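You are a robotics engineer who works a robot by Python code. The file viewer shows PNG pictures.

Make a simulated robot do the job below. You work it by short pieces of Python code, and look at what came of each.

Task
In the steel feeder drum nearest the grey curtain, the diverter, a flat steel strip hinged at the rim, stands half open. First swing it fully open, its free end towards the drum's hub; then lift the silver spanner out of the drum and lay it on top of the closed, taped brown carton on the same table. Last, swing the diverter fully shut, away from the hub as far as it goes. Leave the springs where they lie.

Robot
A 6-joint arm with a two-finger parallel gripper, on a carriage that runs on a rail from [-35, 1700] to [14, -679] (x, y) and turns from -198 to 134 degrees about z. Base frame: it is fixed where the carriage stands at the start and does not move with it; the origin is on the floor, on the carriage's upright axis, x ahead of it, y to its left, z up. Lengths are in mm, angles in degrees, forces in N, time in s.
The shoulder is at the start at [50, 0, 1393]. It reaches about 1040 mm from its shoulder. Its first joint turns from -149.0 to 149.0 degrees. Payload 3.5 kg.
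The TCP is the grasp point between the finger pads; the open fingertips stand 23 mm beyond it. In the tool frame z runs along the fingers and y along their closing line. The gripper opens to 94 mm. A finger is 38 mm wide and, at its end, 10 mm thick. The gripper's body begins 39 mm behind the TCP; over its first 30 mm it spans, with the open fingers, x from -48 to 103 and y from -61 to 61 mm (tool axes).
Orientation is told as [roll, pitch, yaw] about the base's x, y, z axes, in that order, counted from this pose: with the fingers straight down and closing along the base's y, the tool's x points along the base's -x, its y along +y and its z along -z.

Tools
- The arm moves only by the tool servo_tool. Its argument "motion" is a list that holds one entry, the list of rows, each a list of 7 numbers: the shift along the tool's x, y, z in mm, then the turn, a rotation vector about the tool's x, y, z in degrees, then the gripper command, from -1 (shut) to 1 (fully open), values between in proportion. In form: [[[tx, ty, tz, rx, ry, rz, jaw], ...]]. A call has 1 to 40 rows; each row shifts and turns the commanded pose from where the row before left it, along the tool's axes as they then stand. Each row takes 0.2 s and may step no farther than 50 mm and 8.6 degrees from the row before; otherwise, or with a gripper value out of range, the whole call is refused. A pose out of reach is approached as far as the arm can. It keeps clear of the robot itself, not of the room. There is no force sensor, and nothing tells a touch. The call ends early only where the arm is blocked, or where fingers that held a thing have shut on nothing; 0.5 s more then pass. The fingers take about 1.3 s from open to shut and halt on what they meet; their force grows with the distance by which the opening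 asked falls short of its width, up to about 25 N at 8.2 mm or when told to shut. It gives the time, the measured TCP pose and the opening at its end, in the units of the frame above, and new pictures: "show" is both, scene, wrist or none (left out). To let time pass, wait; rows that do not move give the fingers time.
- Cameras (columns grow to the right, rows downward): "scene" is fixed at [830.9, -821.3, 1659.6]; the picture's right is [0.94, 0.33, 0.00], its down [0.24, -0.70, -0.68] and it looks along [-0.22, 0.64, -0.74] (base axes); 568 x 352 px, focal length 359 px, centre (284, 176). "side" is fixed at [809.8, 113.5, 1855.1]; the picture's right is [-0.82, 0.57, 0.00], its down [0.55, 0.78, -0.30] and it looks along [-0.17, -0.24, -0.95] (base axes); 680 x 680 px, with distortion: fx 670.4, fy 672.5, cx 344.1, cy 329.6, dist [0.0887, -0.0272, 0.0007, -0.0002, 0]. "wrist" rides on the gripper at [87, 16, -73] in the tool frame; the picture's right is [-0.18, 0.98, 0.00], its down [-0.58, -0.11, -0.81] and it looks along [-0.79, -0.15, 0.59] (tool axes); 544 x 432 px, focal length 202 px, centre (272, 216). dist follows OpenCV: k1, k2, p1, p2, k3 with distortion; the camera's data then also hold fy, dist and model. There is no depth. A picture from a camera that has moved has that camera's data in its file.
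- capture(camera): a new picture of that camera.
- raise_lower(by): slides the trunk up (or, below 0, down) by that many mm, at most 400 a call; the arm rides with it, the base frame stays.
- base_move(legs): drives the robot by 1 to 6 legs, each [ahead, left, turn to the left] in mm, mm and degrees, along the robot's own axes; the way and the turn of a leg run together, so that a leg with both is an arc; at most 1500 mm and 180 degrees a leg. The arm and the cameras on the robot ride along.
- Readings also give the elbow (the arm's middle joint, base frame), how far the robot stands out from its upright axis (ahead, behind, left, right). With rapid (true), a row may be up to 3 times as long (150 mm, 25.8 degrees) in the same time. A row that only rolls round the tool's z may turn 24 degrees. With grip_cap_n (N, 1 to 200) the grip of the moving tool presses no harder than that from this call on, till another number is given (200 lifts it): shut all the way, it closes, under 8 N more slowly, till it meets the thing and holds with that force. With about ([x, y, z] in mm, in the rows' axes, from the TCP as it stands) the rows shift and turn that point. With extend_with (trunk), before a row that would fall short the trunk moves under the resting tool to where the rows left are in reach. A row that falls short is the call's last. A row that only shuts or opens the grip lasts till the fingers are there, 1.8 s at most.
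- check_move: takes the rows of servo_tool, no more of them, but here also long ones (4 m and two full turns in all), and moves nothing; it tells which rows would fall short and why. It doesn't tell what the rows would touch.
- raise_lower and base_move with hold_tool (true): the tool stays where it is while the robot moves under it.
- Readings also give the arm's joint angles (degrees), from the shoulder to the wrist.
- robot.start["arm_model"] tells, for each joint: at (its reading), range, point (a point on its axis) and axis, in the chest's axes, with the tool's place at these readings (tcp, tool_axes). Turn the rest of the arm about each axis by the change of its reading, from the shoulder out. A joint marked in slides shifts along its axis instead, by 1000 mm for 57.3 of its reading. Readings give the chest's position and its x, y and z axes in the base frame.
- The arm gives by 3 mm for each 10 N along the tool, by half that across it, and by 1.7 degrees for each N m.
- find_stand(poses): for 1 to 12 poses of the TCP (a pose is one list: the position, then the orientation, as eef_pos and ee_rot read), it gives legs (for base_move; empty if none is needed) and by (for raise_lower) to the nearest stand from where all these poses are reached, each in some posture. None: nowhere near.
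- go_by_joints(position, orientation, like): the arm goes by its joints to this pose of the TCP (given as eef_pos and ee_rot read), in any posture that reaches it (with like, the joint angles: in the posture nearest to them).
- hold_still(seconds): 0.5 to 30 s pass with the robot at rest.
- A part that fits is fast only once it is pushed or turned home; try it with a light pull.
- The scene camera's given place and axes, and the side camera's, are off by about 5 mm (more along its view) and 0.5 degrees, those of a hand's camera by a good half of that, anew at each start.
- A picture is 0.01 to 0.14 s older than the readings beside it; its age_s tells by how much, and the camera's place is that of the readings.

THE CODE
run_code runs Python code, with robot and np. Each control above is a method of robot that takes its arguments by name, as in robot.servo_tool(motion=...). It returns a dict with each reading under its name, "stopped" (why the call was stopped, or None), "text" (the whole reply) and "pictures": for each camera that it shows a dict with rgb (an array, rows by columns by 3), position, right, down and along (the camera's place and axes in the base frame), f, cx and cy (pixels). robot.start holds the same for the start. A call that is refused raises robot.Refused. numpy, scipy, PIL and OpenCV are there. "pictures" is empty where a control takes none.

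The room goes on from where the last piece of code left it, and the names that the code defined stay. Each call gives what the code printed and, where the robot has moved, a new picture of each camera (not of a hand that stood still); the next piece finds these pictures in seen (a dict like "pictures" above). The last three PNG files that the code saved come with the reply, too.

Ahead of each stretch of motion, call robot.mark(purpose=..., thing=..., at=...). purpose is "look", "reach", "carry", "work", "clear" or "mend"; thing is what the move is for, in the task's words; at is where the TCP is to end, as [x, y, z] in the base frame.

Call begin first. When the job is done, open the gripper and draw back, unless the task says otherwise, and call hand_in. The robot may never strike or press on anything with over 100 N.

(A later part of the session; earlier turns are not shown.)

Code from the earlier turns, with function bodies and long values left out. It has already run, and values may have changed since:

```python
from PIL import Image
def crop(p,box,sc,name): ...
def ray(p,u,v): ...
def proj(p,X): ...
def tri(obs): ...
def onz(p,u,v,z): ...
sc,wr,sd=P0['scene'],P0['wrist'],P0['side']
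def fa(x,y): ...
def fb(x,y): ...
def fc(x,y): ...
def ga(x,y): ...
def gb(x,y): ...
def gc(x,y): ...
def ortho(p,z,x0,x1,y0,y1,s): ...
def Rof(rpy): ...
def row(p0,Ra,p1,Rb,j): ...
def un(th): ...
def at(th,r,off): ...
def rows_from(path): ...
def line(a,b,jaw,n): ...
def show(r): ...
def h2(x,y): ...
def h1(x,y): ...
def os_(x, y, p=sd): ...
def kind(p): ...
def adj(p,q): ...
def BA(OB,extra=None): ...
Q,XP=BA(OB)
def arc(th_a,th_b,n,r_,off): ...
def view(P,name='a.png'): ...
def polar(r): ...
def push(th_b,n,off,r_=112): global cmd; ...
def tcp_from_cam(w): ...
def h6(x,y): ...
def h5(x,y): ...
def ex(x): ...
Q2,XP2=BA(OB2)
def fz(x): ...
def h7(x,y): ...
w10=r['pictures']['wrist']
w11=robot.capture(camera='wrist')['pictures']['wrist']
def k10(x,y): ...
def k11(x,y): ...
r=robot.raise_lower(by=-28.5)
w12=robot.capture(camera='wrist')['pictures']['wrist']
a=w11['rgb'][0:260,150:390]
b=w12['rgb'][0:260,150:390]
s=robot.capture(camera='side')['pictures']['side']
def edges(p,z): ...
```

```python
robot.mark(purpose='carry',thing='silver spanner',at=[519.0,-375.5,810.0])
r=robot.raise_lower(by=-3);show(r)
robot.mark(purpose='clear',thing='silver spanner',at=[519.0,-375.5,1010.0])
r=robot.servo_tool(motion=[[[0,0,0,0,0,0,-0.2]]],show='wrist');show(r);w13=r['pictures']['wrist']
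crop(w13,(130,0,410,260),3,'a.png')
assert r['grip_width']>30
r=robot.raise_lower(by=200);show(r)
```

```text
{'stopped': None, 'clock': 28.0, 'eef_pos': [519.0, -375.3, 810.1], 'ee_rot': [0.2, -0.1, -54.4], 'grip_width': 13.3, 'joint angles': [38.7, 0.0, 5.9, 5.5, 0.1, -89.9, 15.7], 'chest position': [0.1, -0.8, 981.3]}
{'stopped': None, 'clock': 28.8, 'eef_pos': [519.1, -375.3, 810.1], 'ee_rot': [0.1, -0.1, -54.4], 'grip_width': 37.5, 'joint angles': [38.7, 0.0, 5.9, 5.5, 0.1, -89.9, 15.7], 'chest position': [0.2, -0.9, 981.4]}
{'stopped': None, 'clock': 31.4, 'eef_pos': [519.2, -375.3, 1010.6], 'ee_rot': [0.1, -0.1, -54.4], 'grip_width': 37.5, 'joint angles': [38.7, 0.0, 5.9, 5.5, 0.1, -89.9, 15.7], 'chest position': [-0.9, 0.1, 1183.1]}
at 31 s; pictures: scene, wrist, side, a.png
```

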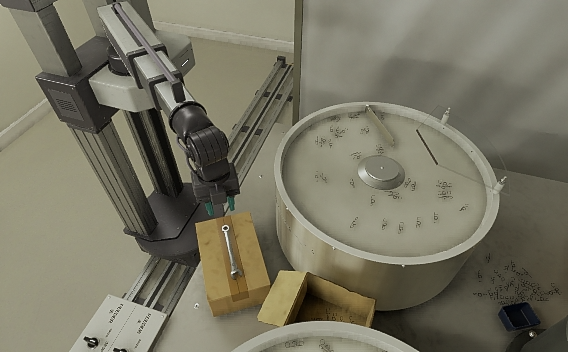

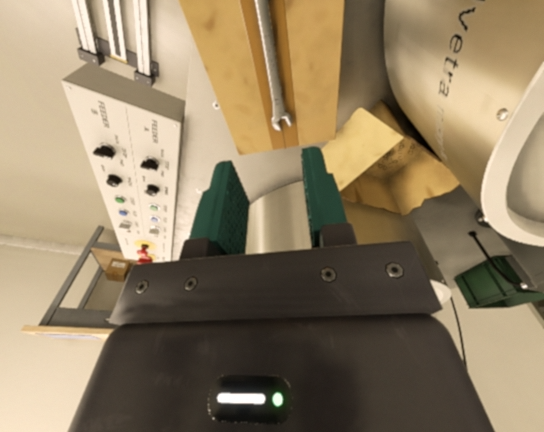

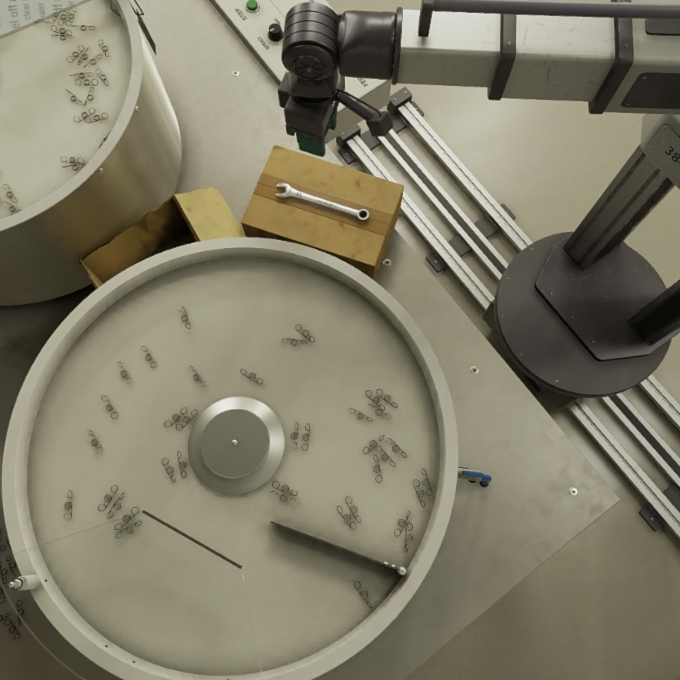

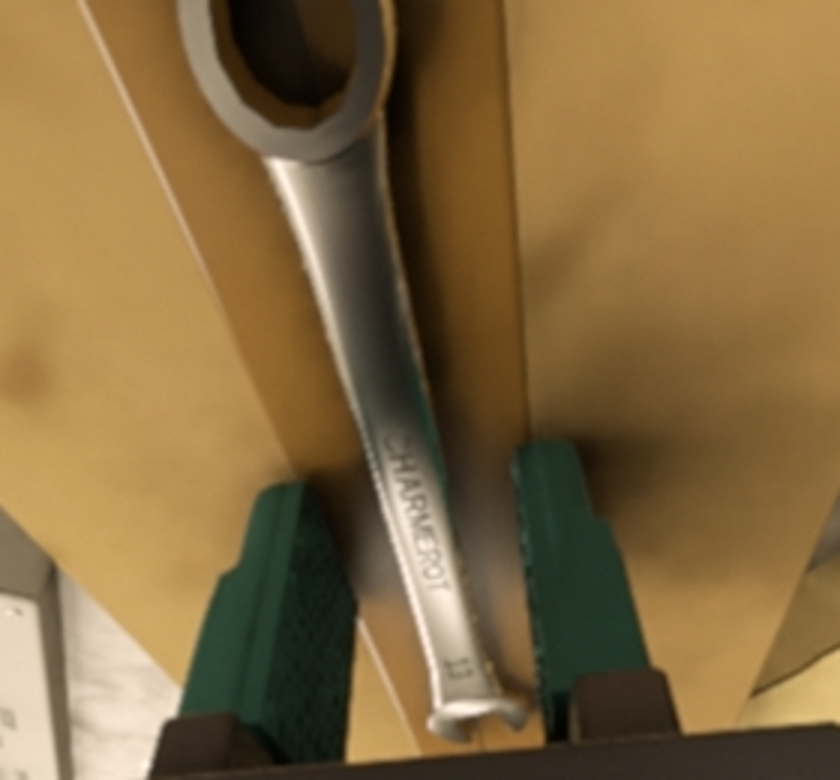

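```python
tho=-53.6
cur=np.array([519.0,-375.4,-54.4]);tg=[*at(tho,115,-22),tho];print(tg)
rows=rows_from(line(cur,tg,-1,18))
c=robot.check_move(motion=[rows]);print(c['text']);assert 'every row' in c['text']
robot.mark(purpose='reach',thing='diverter',at=[float(tg[0]),float(tg[1]),960.5])
r=robot.servo_tool(motion=[rows],show='both');show(r);cmd=np.array(tg);view(r['pictures'])
assert r['stopped'] is None and np.linalg.norm(np.array(r['eef_pos'][:2])-tg[:2])<5 and r['grip_width']<2
r=robot.raise_lower(by=-49);show(r)
```

```text
[np.float64(819.7355084175956), np.float64(76.68199779878847), -53.6]
every row is in reach
{'stopped': None, 'clock': 35.4, 'eef_pos': [820.0, 78.3, 1009.9], 'ee_rot': [-0.2, -0.2, -53.6], 'grip_width': 0.0, 'joint angles': [-5.8, 0.0, 10.9, 10.5, -0.3, -90.1, 59.3], 'chest position': [-0.6, 1.0, 1181.2]}
{'stopped': None, 'clock': 36.4, 'eef_pos': [820.7, 76.6, 960.7], 'ee_rot': [-0.3, -0.2, -53.5], 'grip_width': 0.0, 'joint angles': [-5.8, 0.0, 10.9, 10.5, -0.2, -90.1, 59.2], 'chest position': [1.0, 0.6, 1131.4]}
at 36 s; pictures: scene, wrist, side, a.png
```

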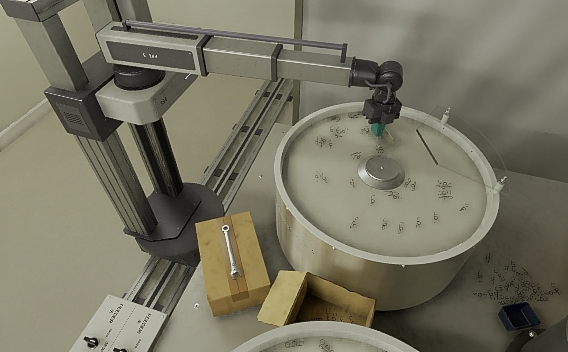

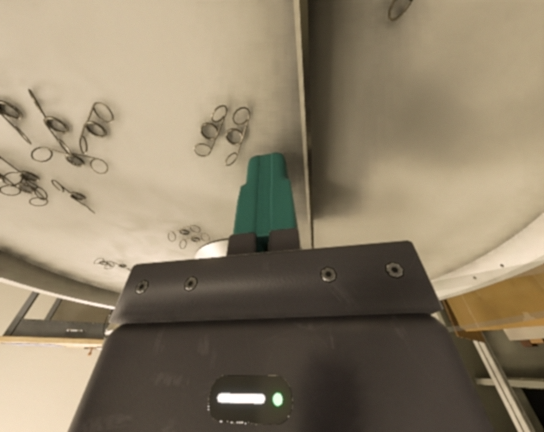

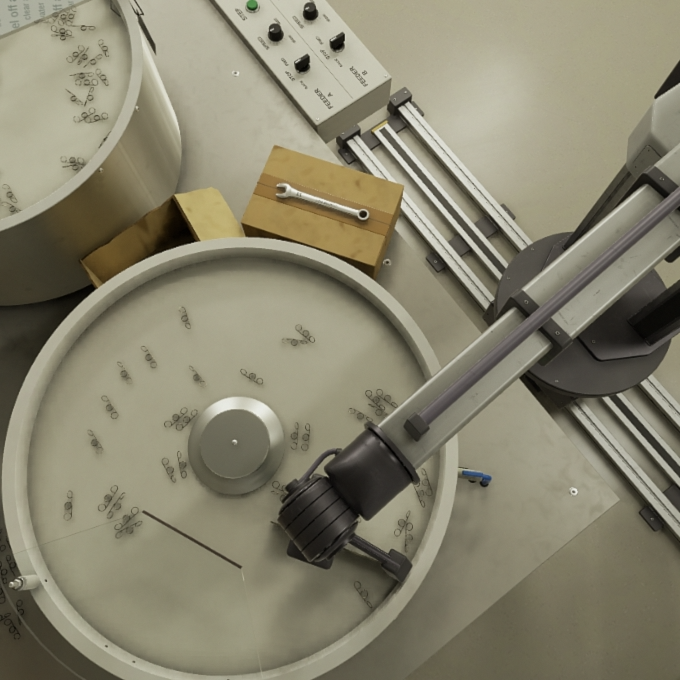

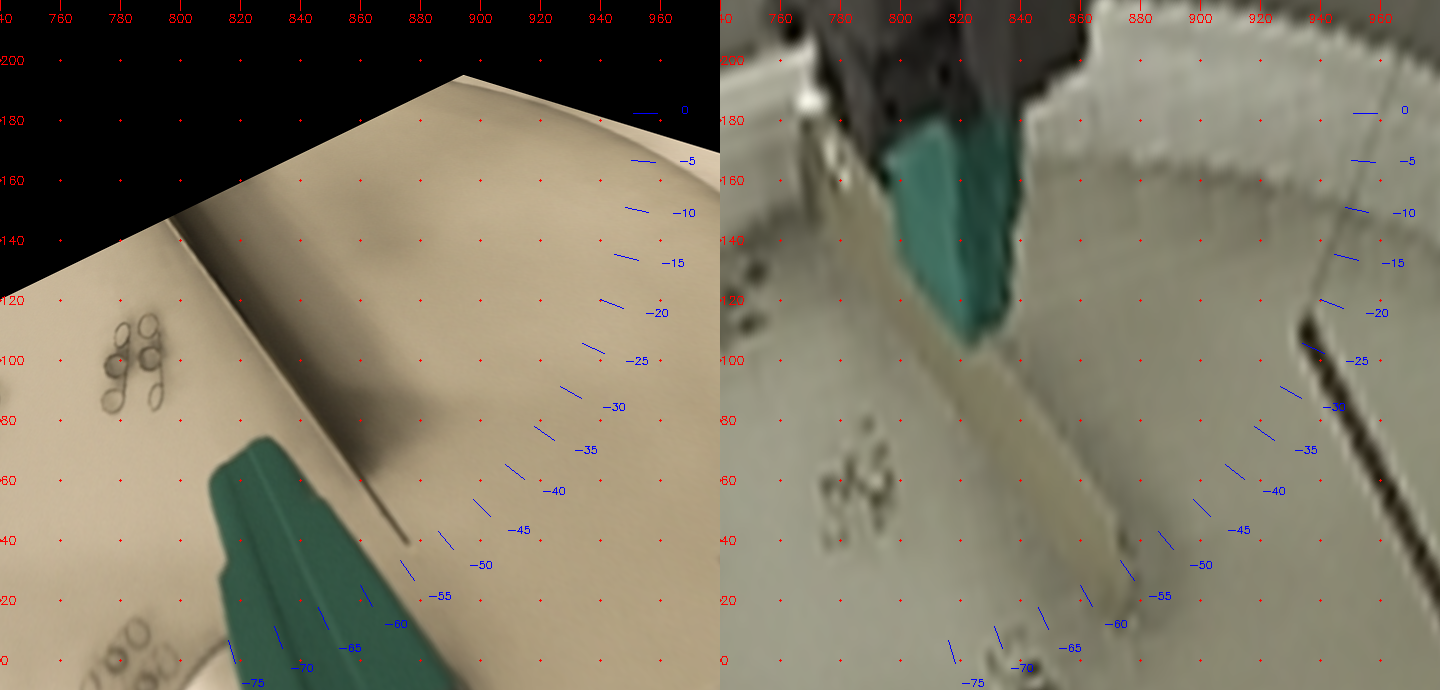

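```python
path=[(*cmd,-1),(*at(tho,115,-17),tho,-1),(*at(tho,115,-11),tho,-1)]+arc(tho,-31.5,9,115,-10)
e=path[-1]
robot.mark(purpose='work',thing='diverter',at=[float(e[0]),float(e[1]),960.5])
r=robot.servo_tool(motion=[rows_from(path)],show='both');show(r);cmd=np.array(e[:3]);print(cmd,np.array(r['eef_pos'][:2])-cmd[:2],polar(r))
P14=r['pictures'];view(P14)
```

```text
{'stopped': None, 'clock': 39.0, 'eef_pos': [861.7, 113.7, 960.5], 'ee_rot': [-0.3, 0.0, -31.8], 'grip_width': 0.0, 'joint angles': [-8.0, 0.0, 12.2, 11.9, -0.3, -90.1, 39.8], 'chest position': [-0.4, -0.5, 1133.4]}
[862.02863325 113.68626341 -31.5       ] [-0.32863325  0.01373659] (np.float64(115.2), np.float64(-36.56))
at 39 s; pictures: scene, wrist, side, a.png
```

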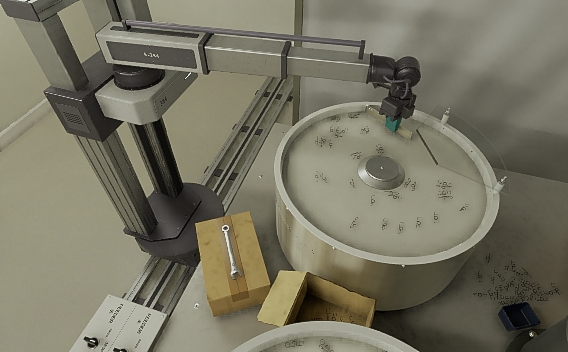

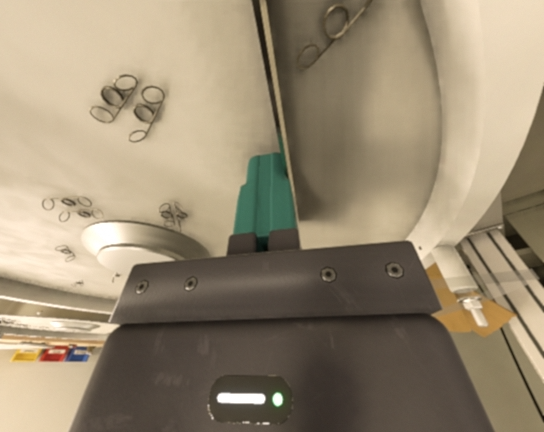

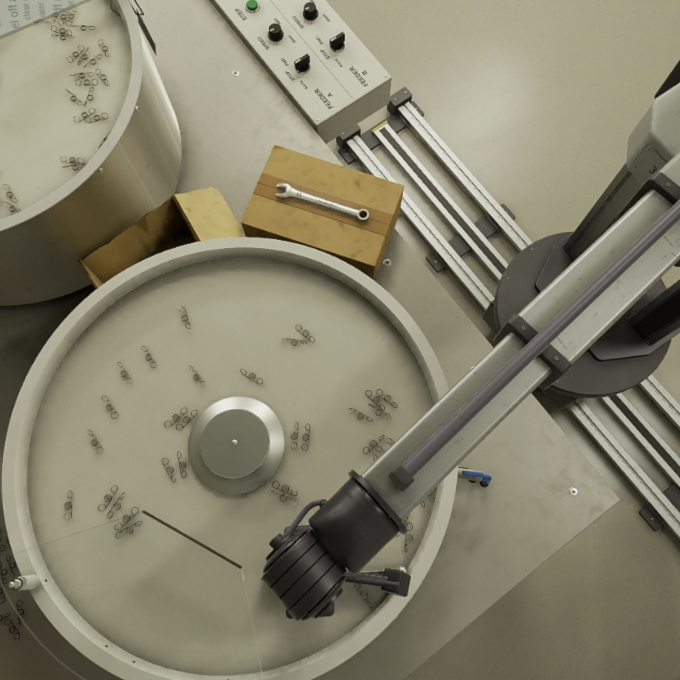

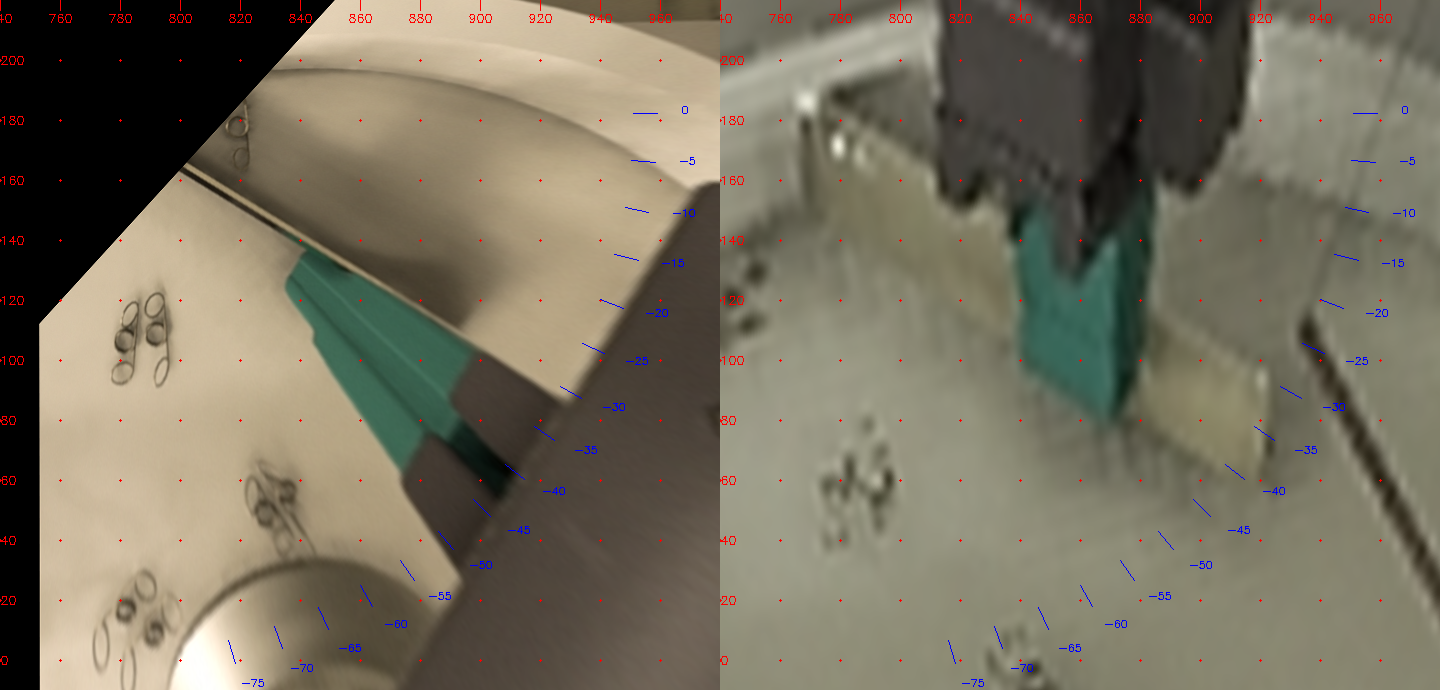

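```python
r=push(-28.5,2,-10,115);P15=r['pictures']
```

```text
{'stopped': None, 'clock': 39.8, 'eef_pos': [864.2, 115.5, 961.3], 'ee_rot': [-0.4, 0.2, -28.7], 'grip_width': 0.0, 'joint angles': [-8.2, 0.0, 12.3, 12.0, -0.2, -90.4, 36.9], 'chest position': [-0.5, -0.9, 1133.3]}
cmd [865.49238035 118.63857144 -28.5       ] lag [-1.29238035 -3.13857144] (np.float64(116.1), np.float64(-35.11))
at 40 s; pictures: scene, wrist, side, a.png
```

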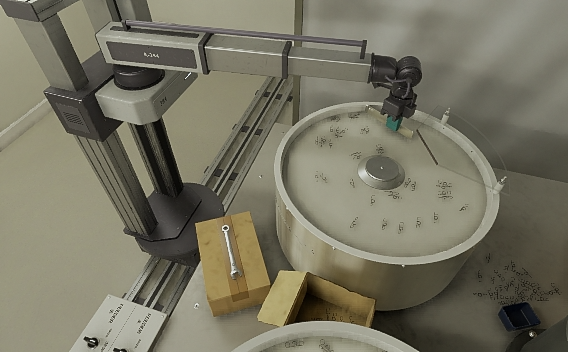

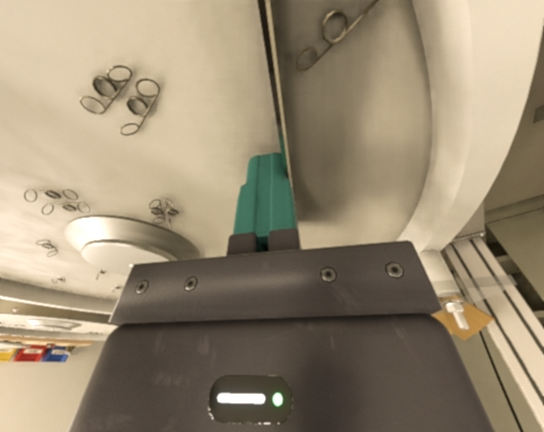

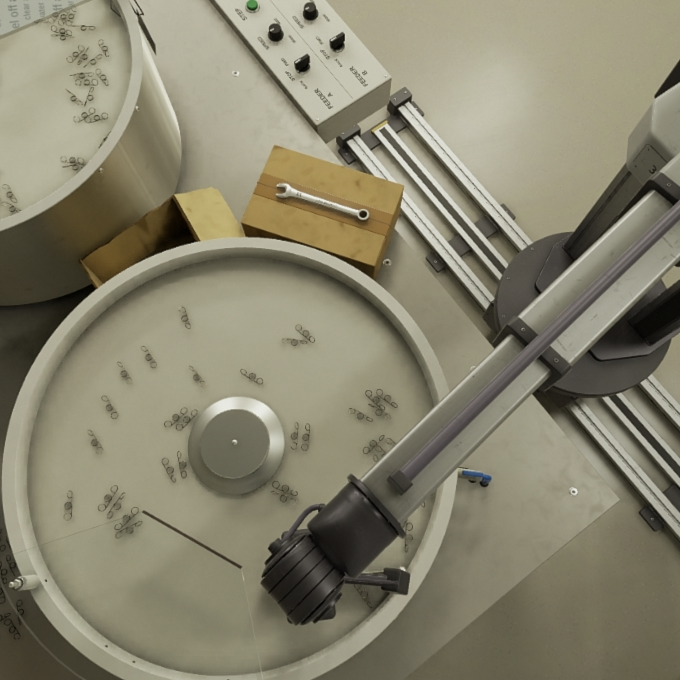

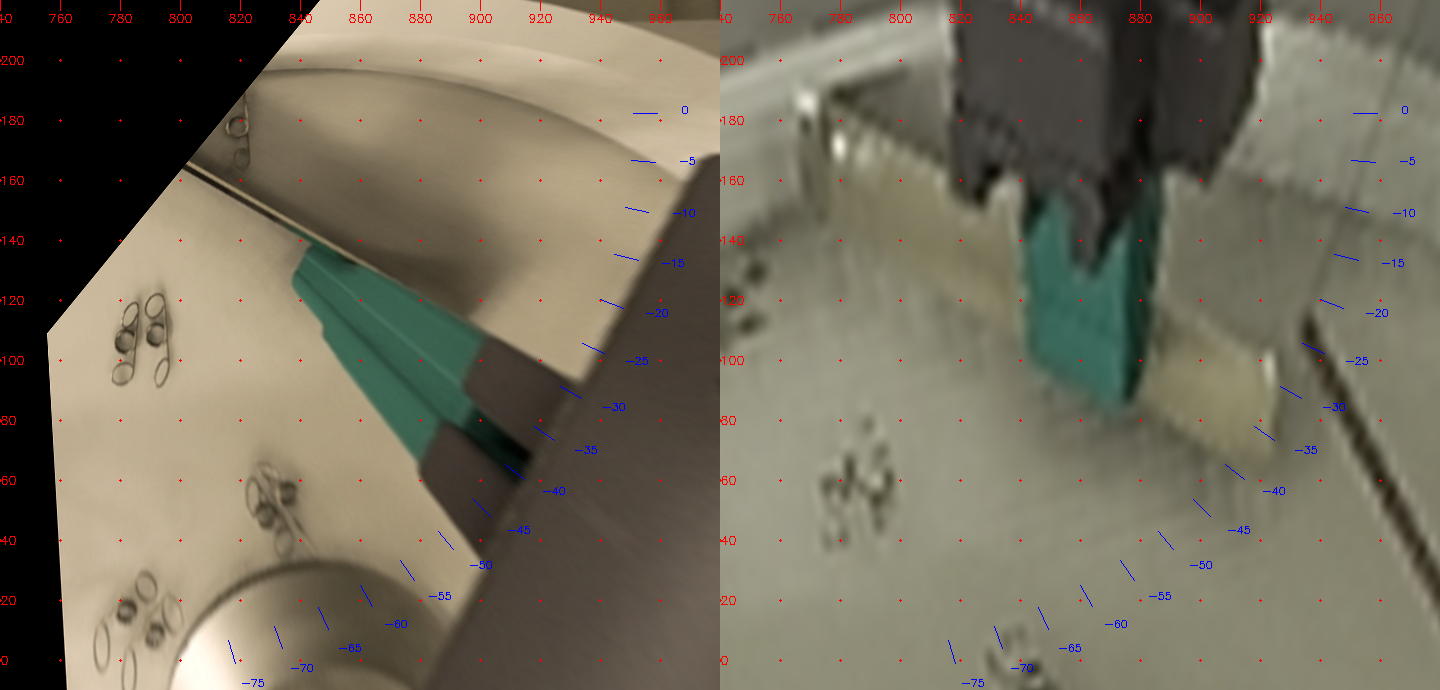

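```python
sA=seen['scene']
r=push(-27.3,1,-10,115);P16=r['pictures']
sB=robot.capture(camera='scene')['pictures']['scene']
Image.fromarray(np.hstack([p['rgb'][115:148,385:420] for p in (P14['scene'],sA,sB)])).resize((105*13,33*13),Image.BICUBIC).save('b.png')
```

```text
{'stopped': None, 'clock': 40.3, 'eef_pos': [864.5, 115.7, 961.3], 'ee_rot': [-0.5, 0.1, -27.7], 'grip_width': 0.0, 'joint angles': [-8.3, 0.0, 12.3, 12.0, -0.3, -90.4, 36.0], 'chest position': [-0.7, -1.4, 1133.0]}
cmd [866.80448621 120.66912891 -27.3       ] lag [-2.30448621 -4.96912891] (np.float64(116.3), np.float64(-34.95))
at 40 s; pictures: scene, wrist, side, a.png, b.png
```

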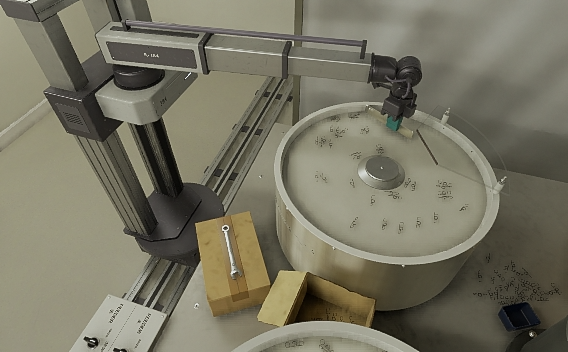

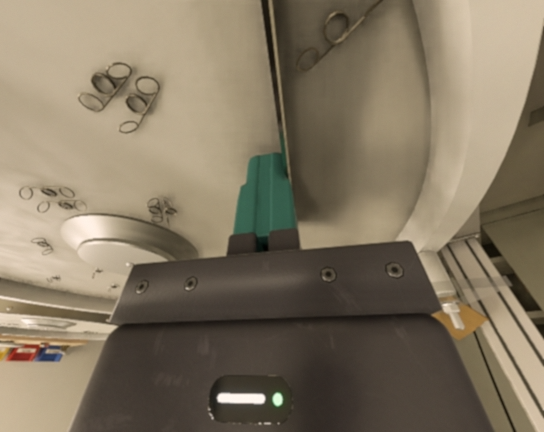

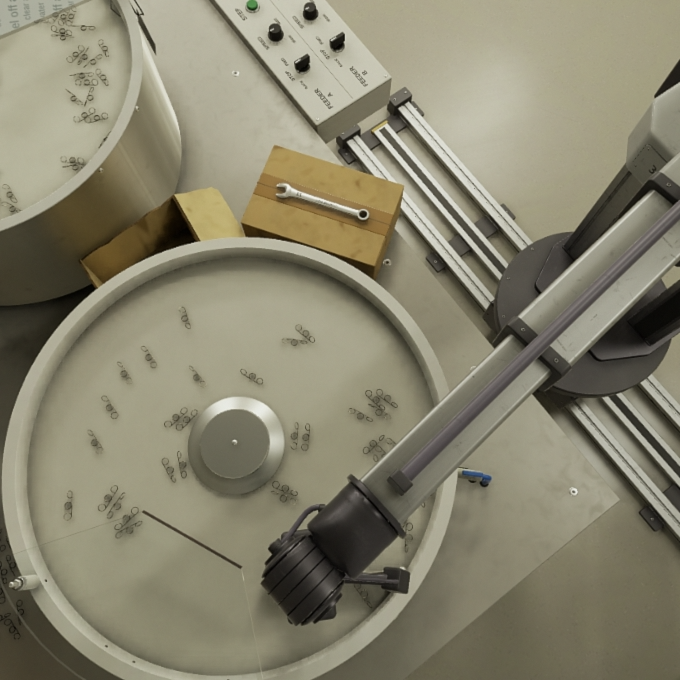

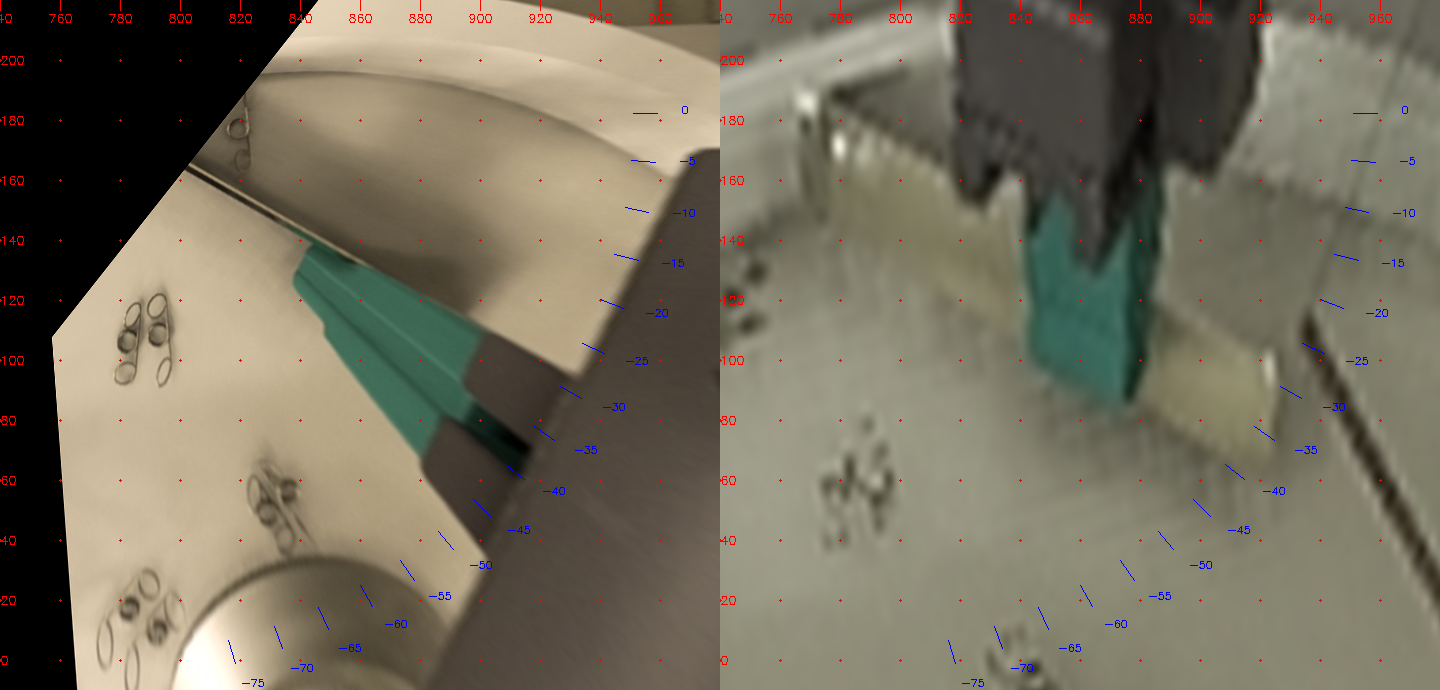

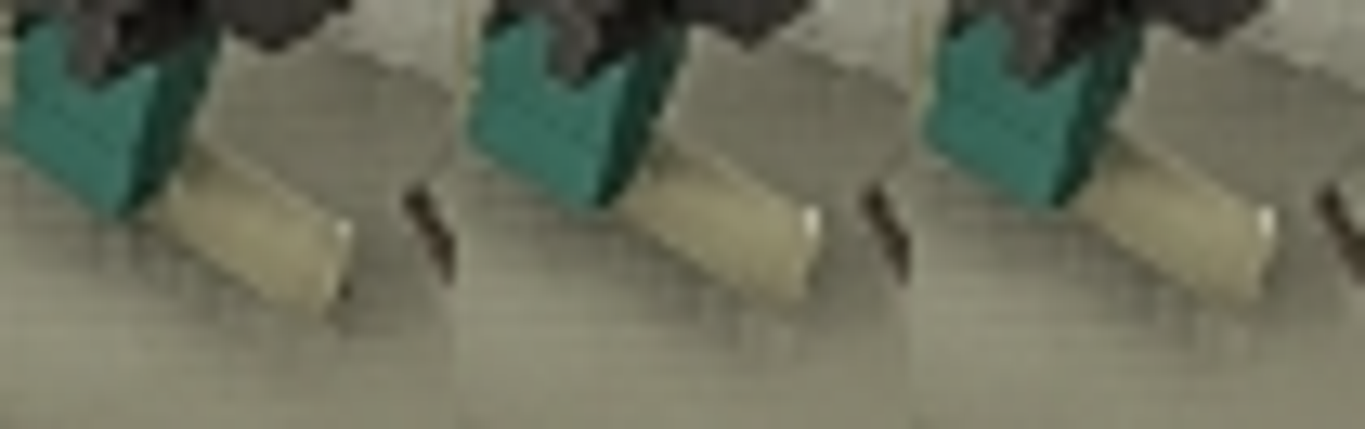

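```python
e=(*at(-29.5,115,-20),-29.5)
robot.mark(purpose='clear',thing='diverter',at=[640.0,95.0,1120.0])
r=robot.servo_tool(motion=[rows_from(line(cmd,e,-1,3))]);show(r)
assert r['stopped'] is None
r=robot.raise_lower(by=160);show(r)
assert r['stopped'] is None
cur=np.array([*r['eef_pos'][:2],r['ee_rot'][2]])
r=robot.servo_tool(motion=[rows_from(line(cur,[640,95,cur[2]],1,8))]);show(r)
s=robot.capture(camera='side')['pictures']['side'];sC=robot.capture(camera='scene')['pictures']['scene']
Image.fromarray(np.hstack([p['rgb'][115:148,385:420] for p in (sB,sC)])).resize((70*13,33*13),Image.BICUBIC).save('b.png')
d=np.clip(np.abs(s['rgb'].astype(int)-sd['rgb'].astype(int))*3,0,255).astype(np.uint8)
Image.fromarray(d).resize((1020,1020)).save('a.png')
Image.fromarray(ortho(adj(s,Q),953,740,980,-10,220,3)).save('c.png')
```

```text
{'stopped': None, 'clock': 41.3, 'eef_pos': [859.3, 110.0, 960.5], 'ee_rot': [-0.1, 0.1, -29.1], 'grip_width': 0.0, 'joint angles': [-7.7, 0.0, 12.1, 11.8, 0.0, -90.0, 36.9], 'chest position': [-0.2, -0.1, 1133.5]}
{'stopped': None, 'clock': 43.5, 'eef_pos': [859.4, 109.1, 1121.5], 'ee_rot': [0.0, 0.1, -29.3], 'grip_width': 0.0, 'joint angles': [-7.7, 0.0, 12.1, 11.8, 0.0, -90.0, 36.9], 'chest position': [-0.3, -0.2, 1293.6]}
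{'stopped': None, 'clock': 45.4, 'eef_pos': [639.0, 96.4, 1120.7], 'ee_rot': [0.1, -0.3, -29.1], 'grip_width': 93.9, 'joint angles': [-9.3, 0.0, 5.8, 5.5, -0.1, -89.8, 38.5], 'chest position': [-0.0, -1.2, 1293.1]}
at 45 s; pictures: scene, wrist, side, b.png, a.png, c.png
```

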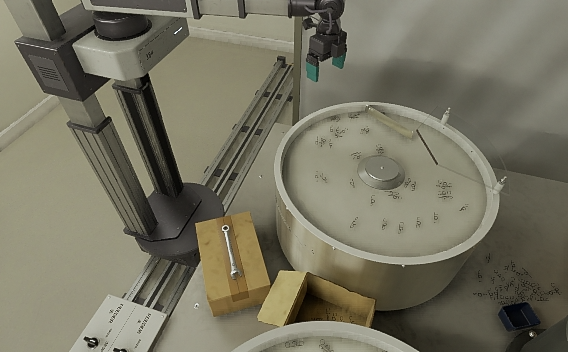

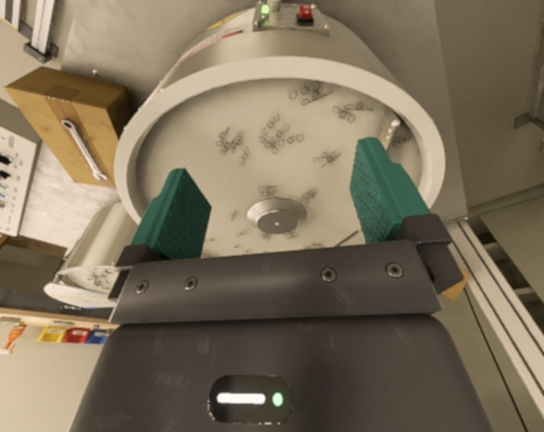

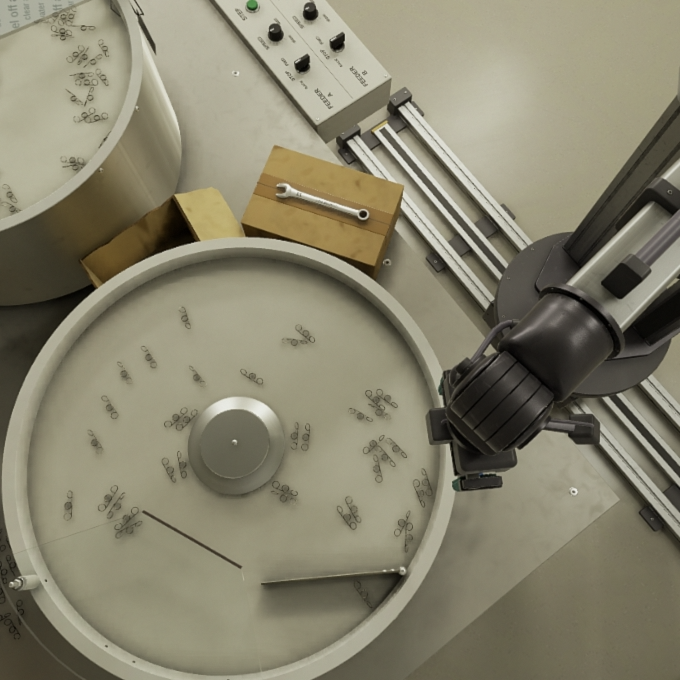

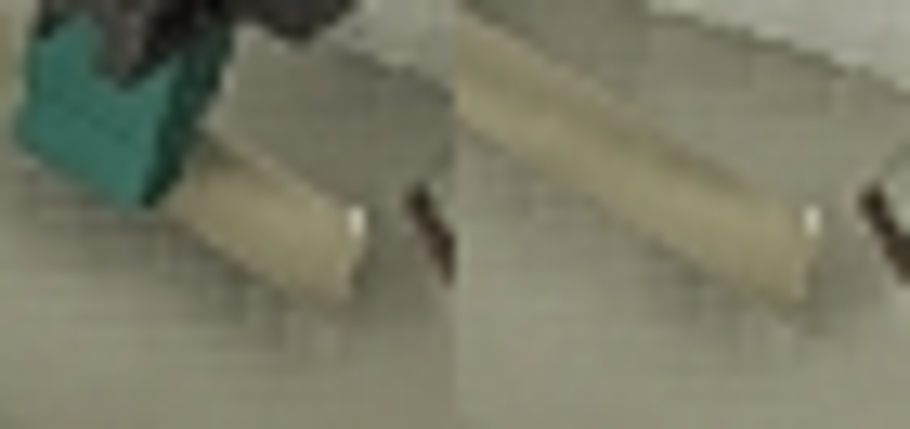

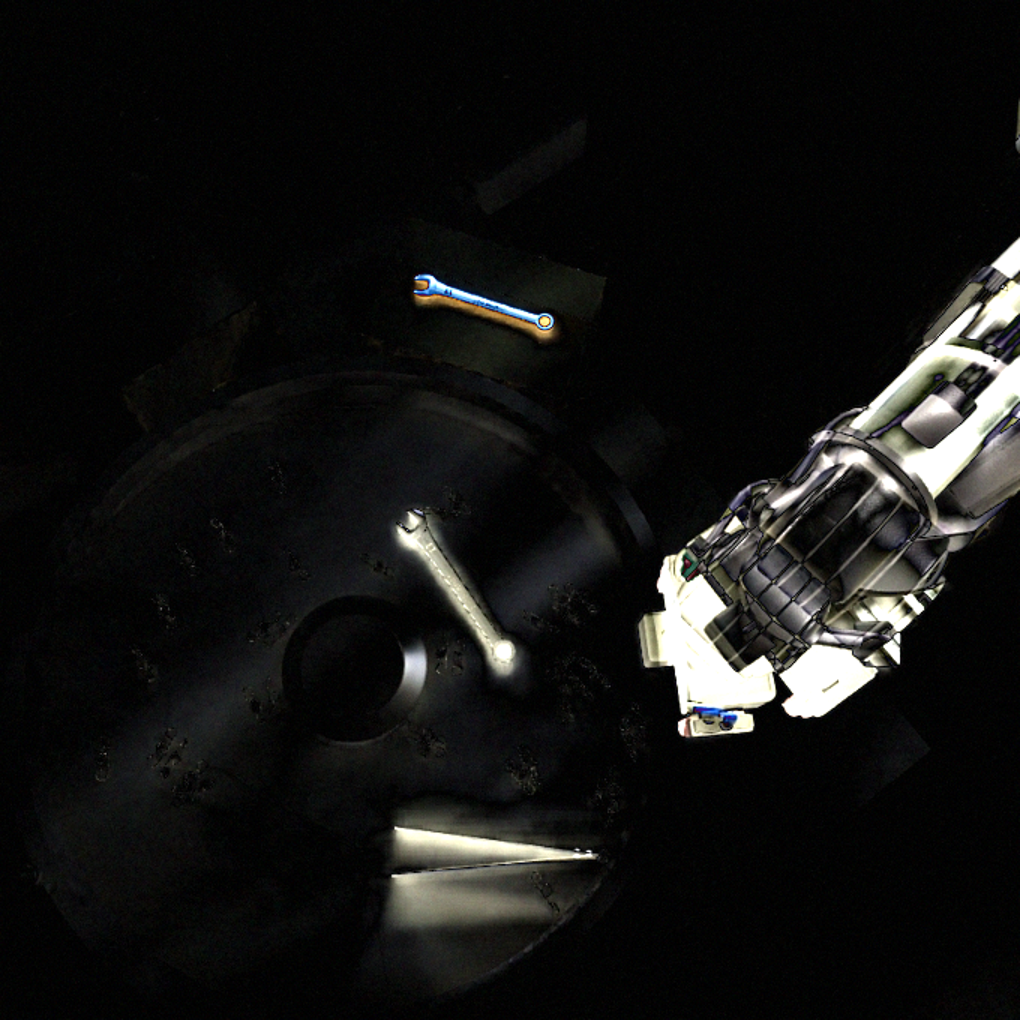

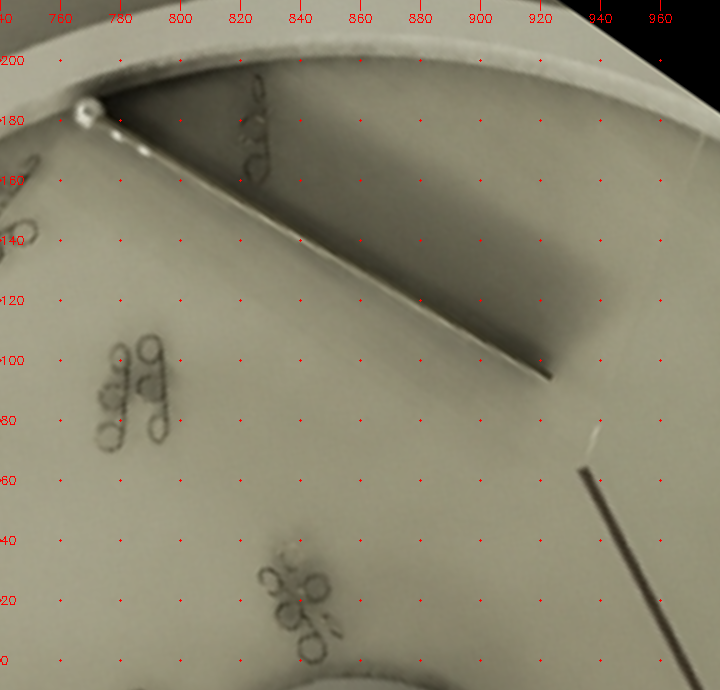

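Request:
hand_in()

```text
Handed in.
```

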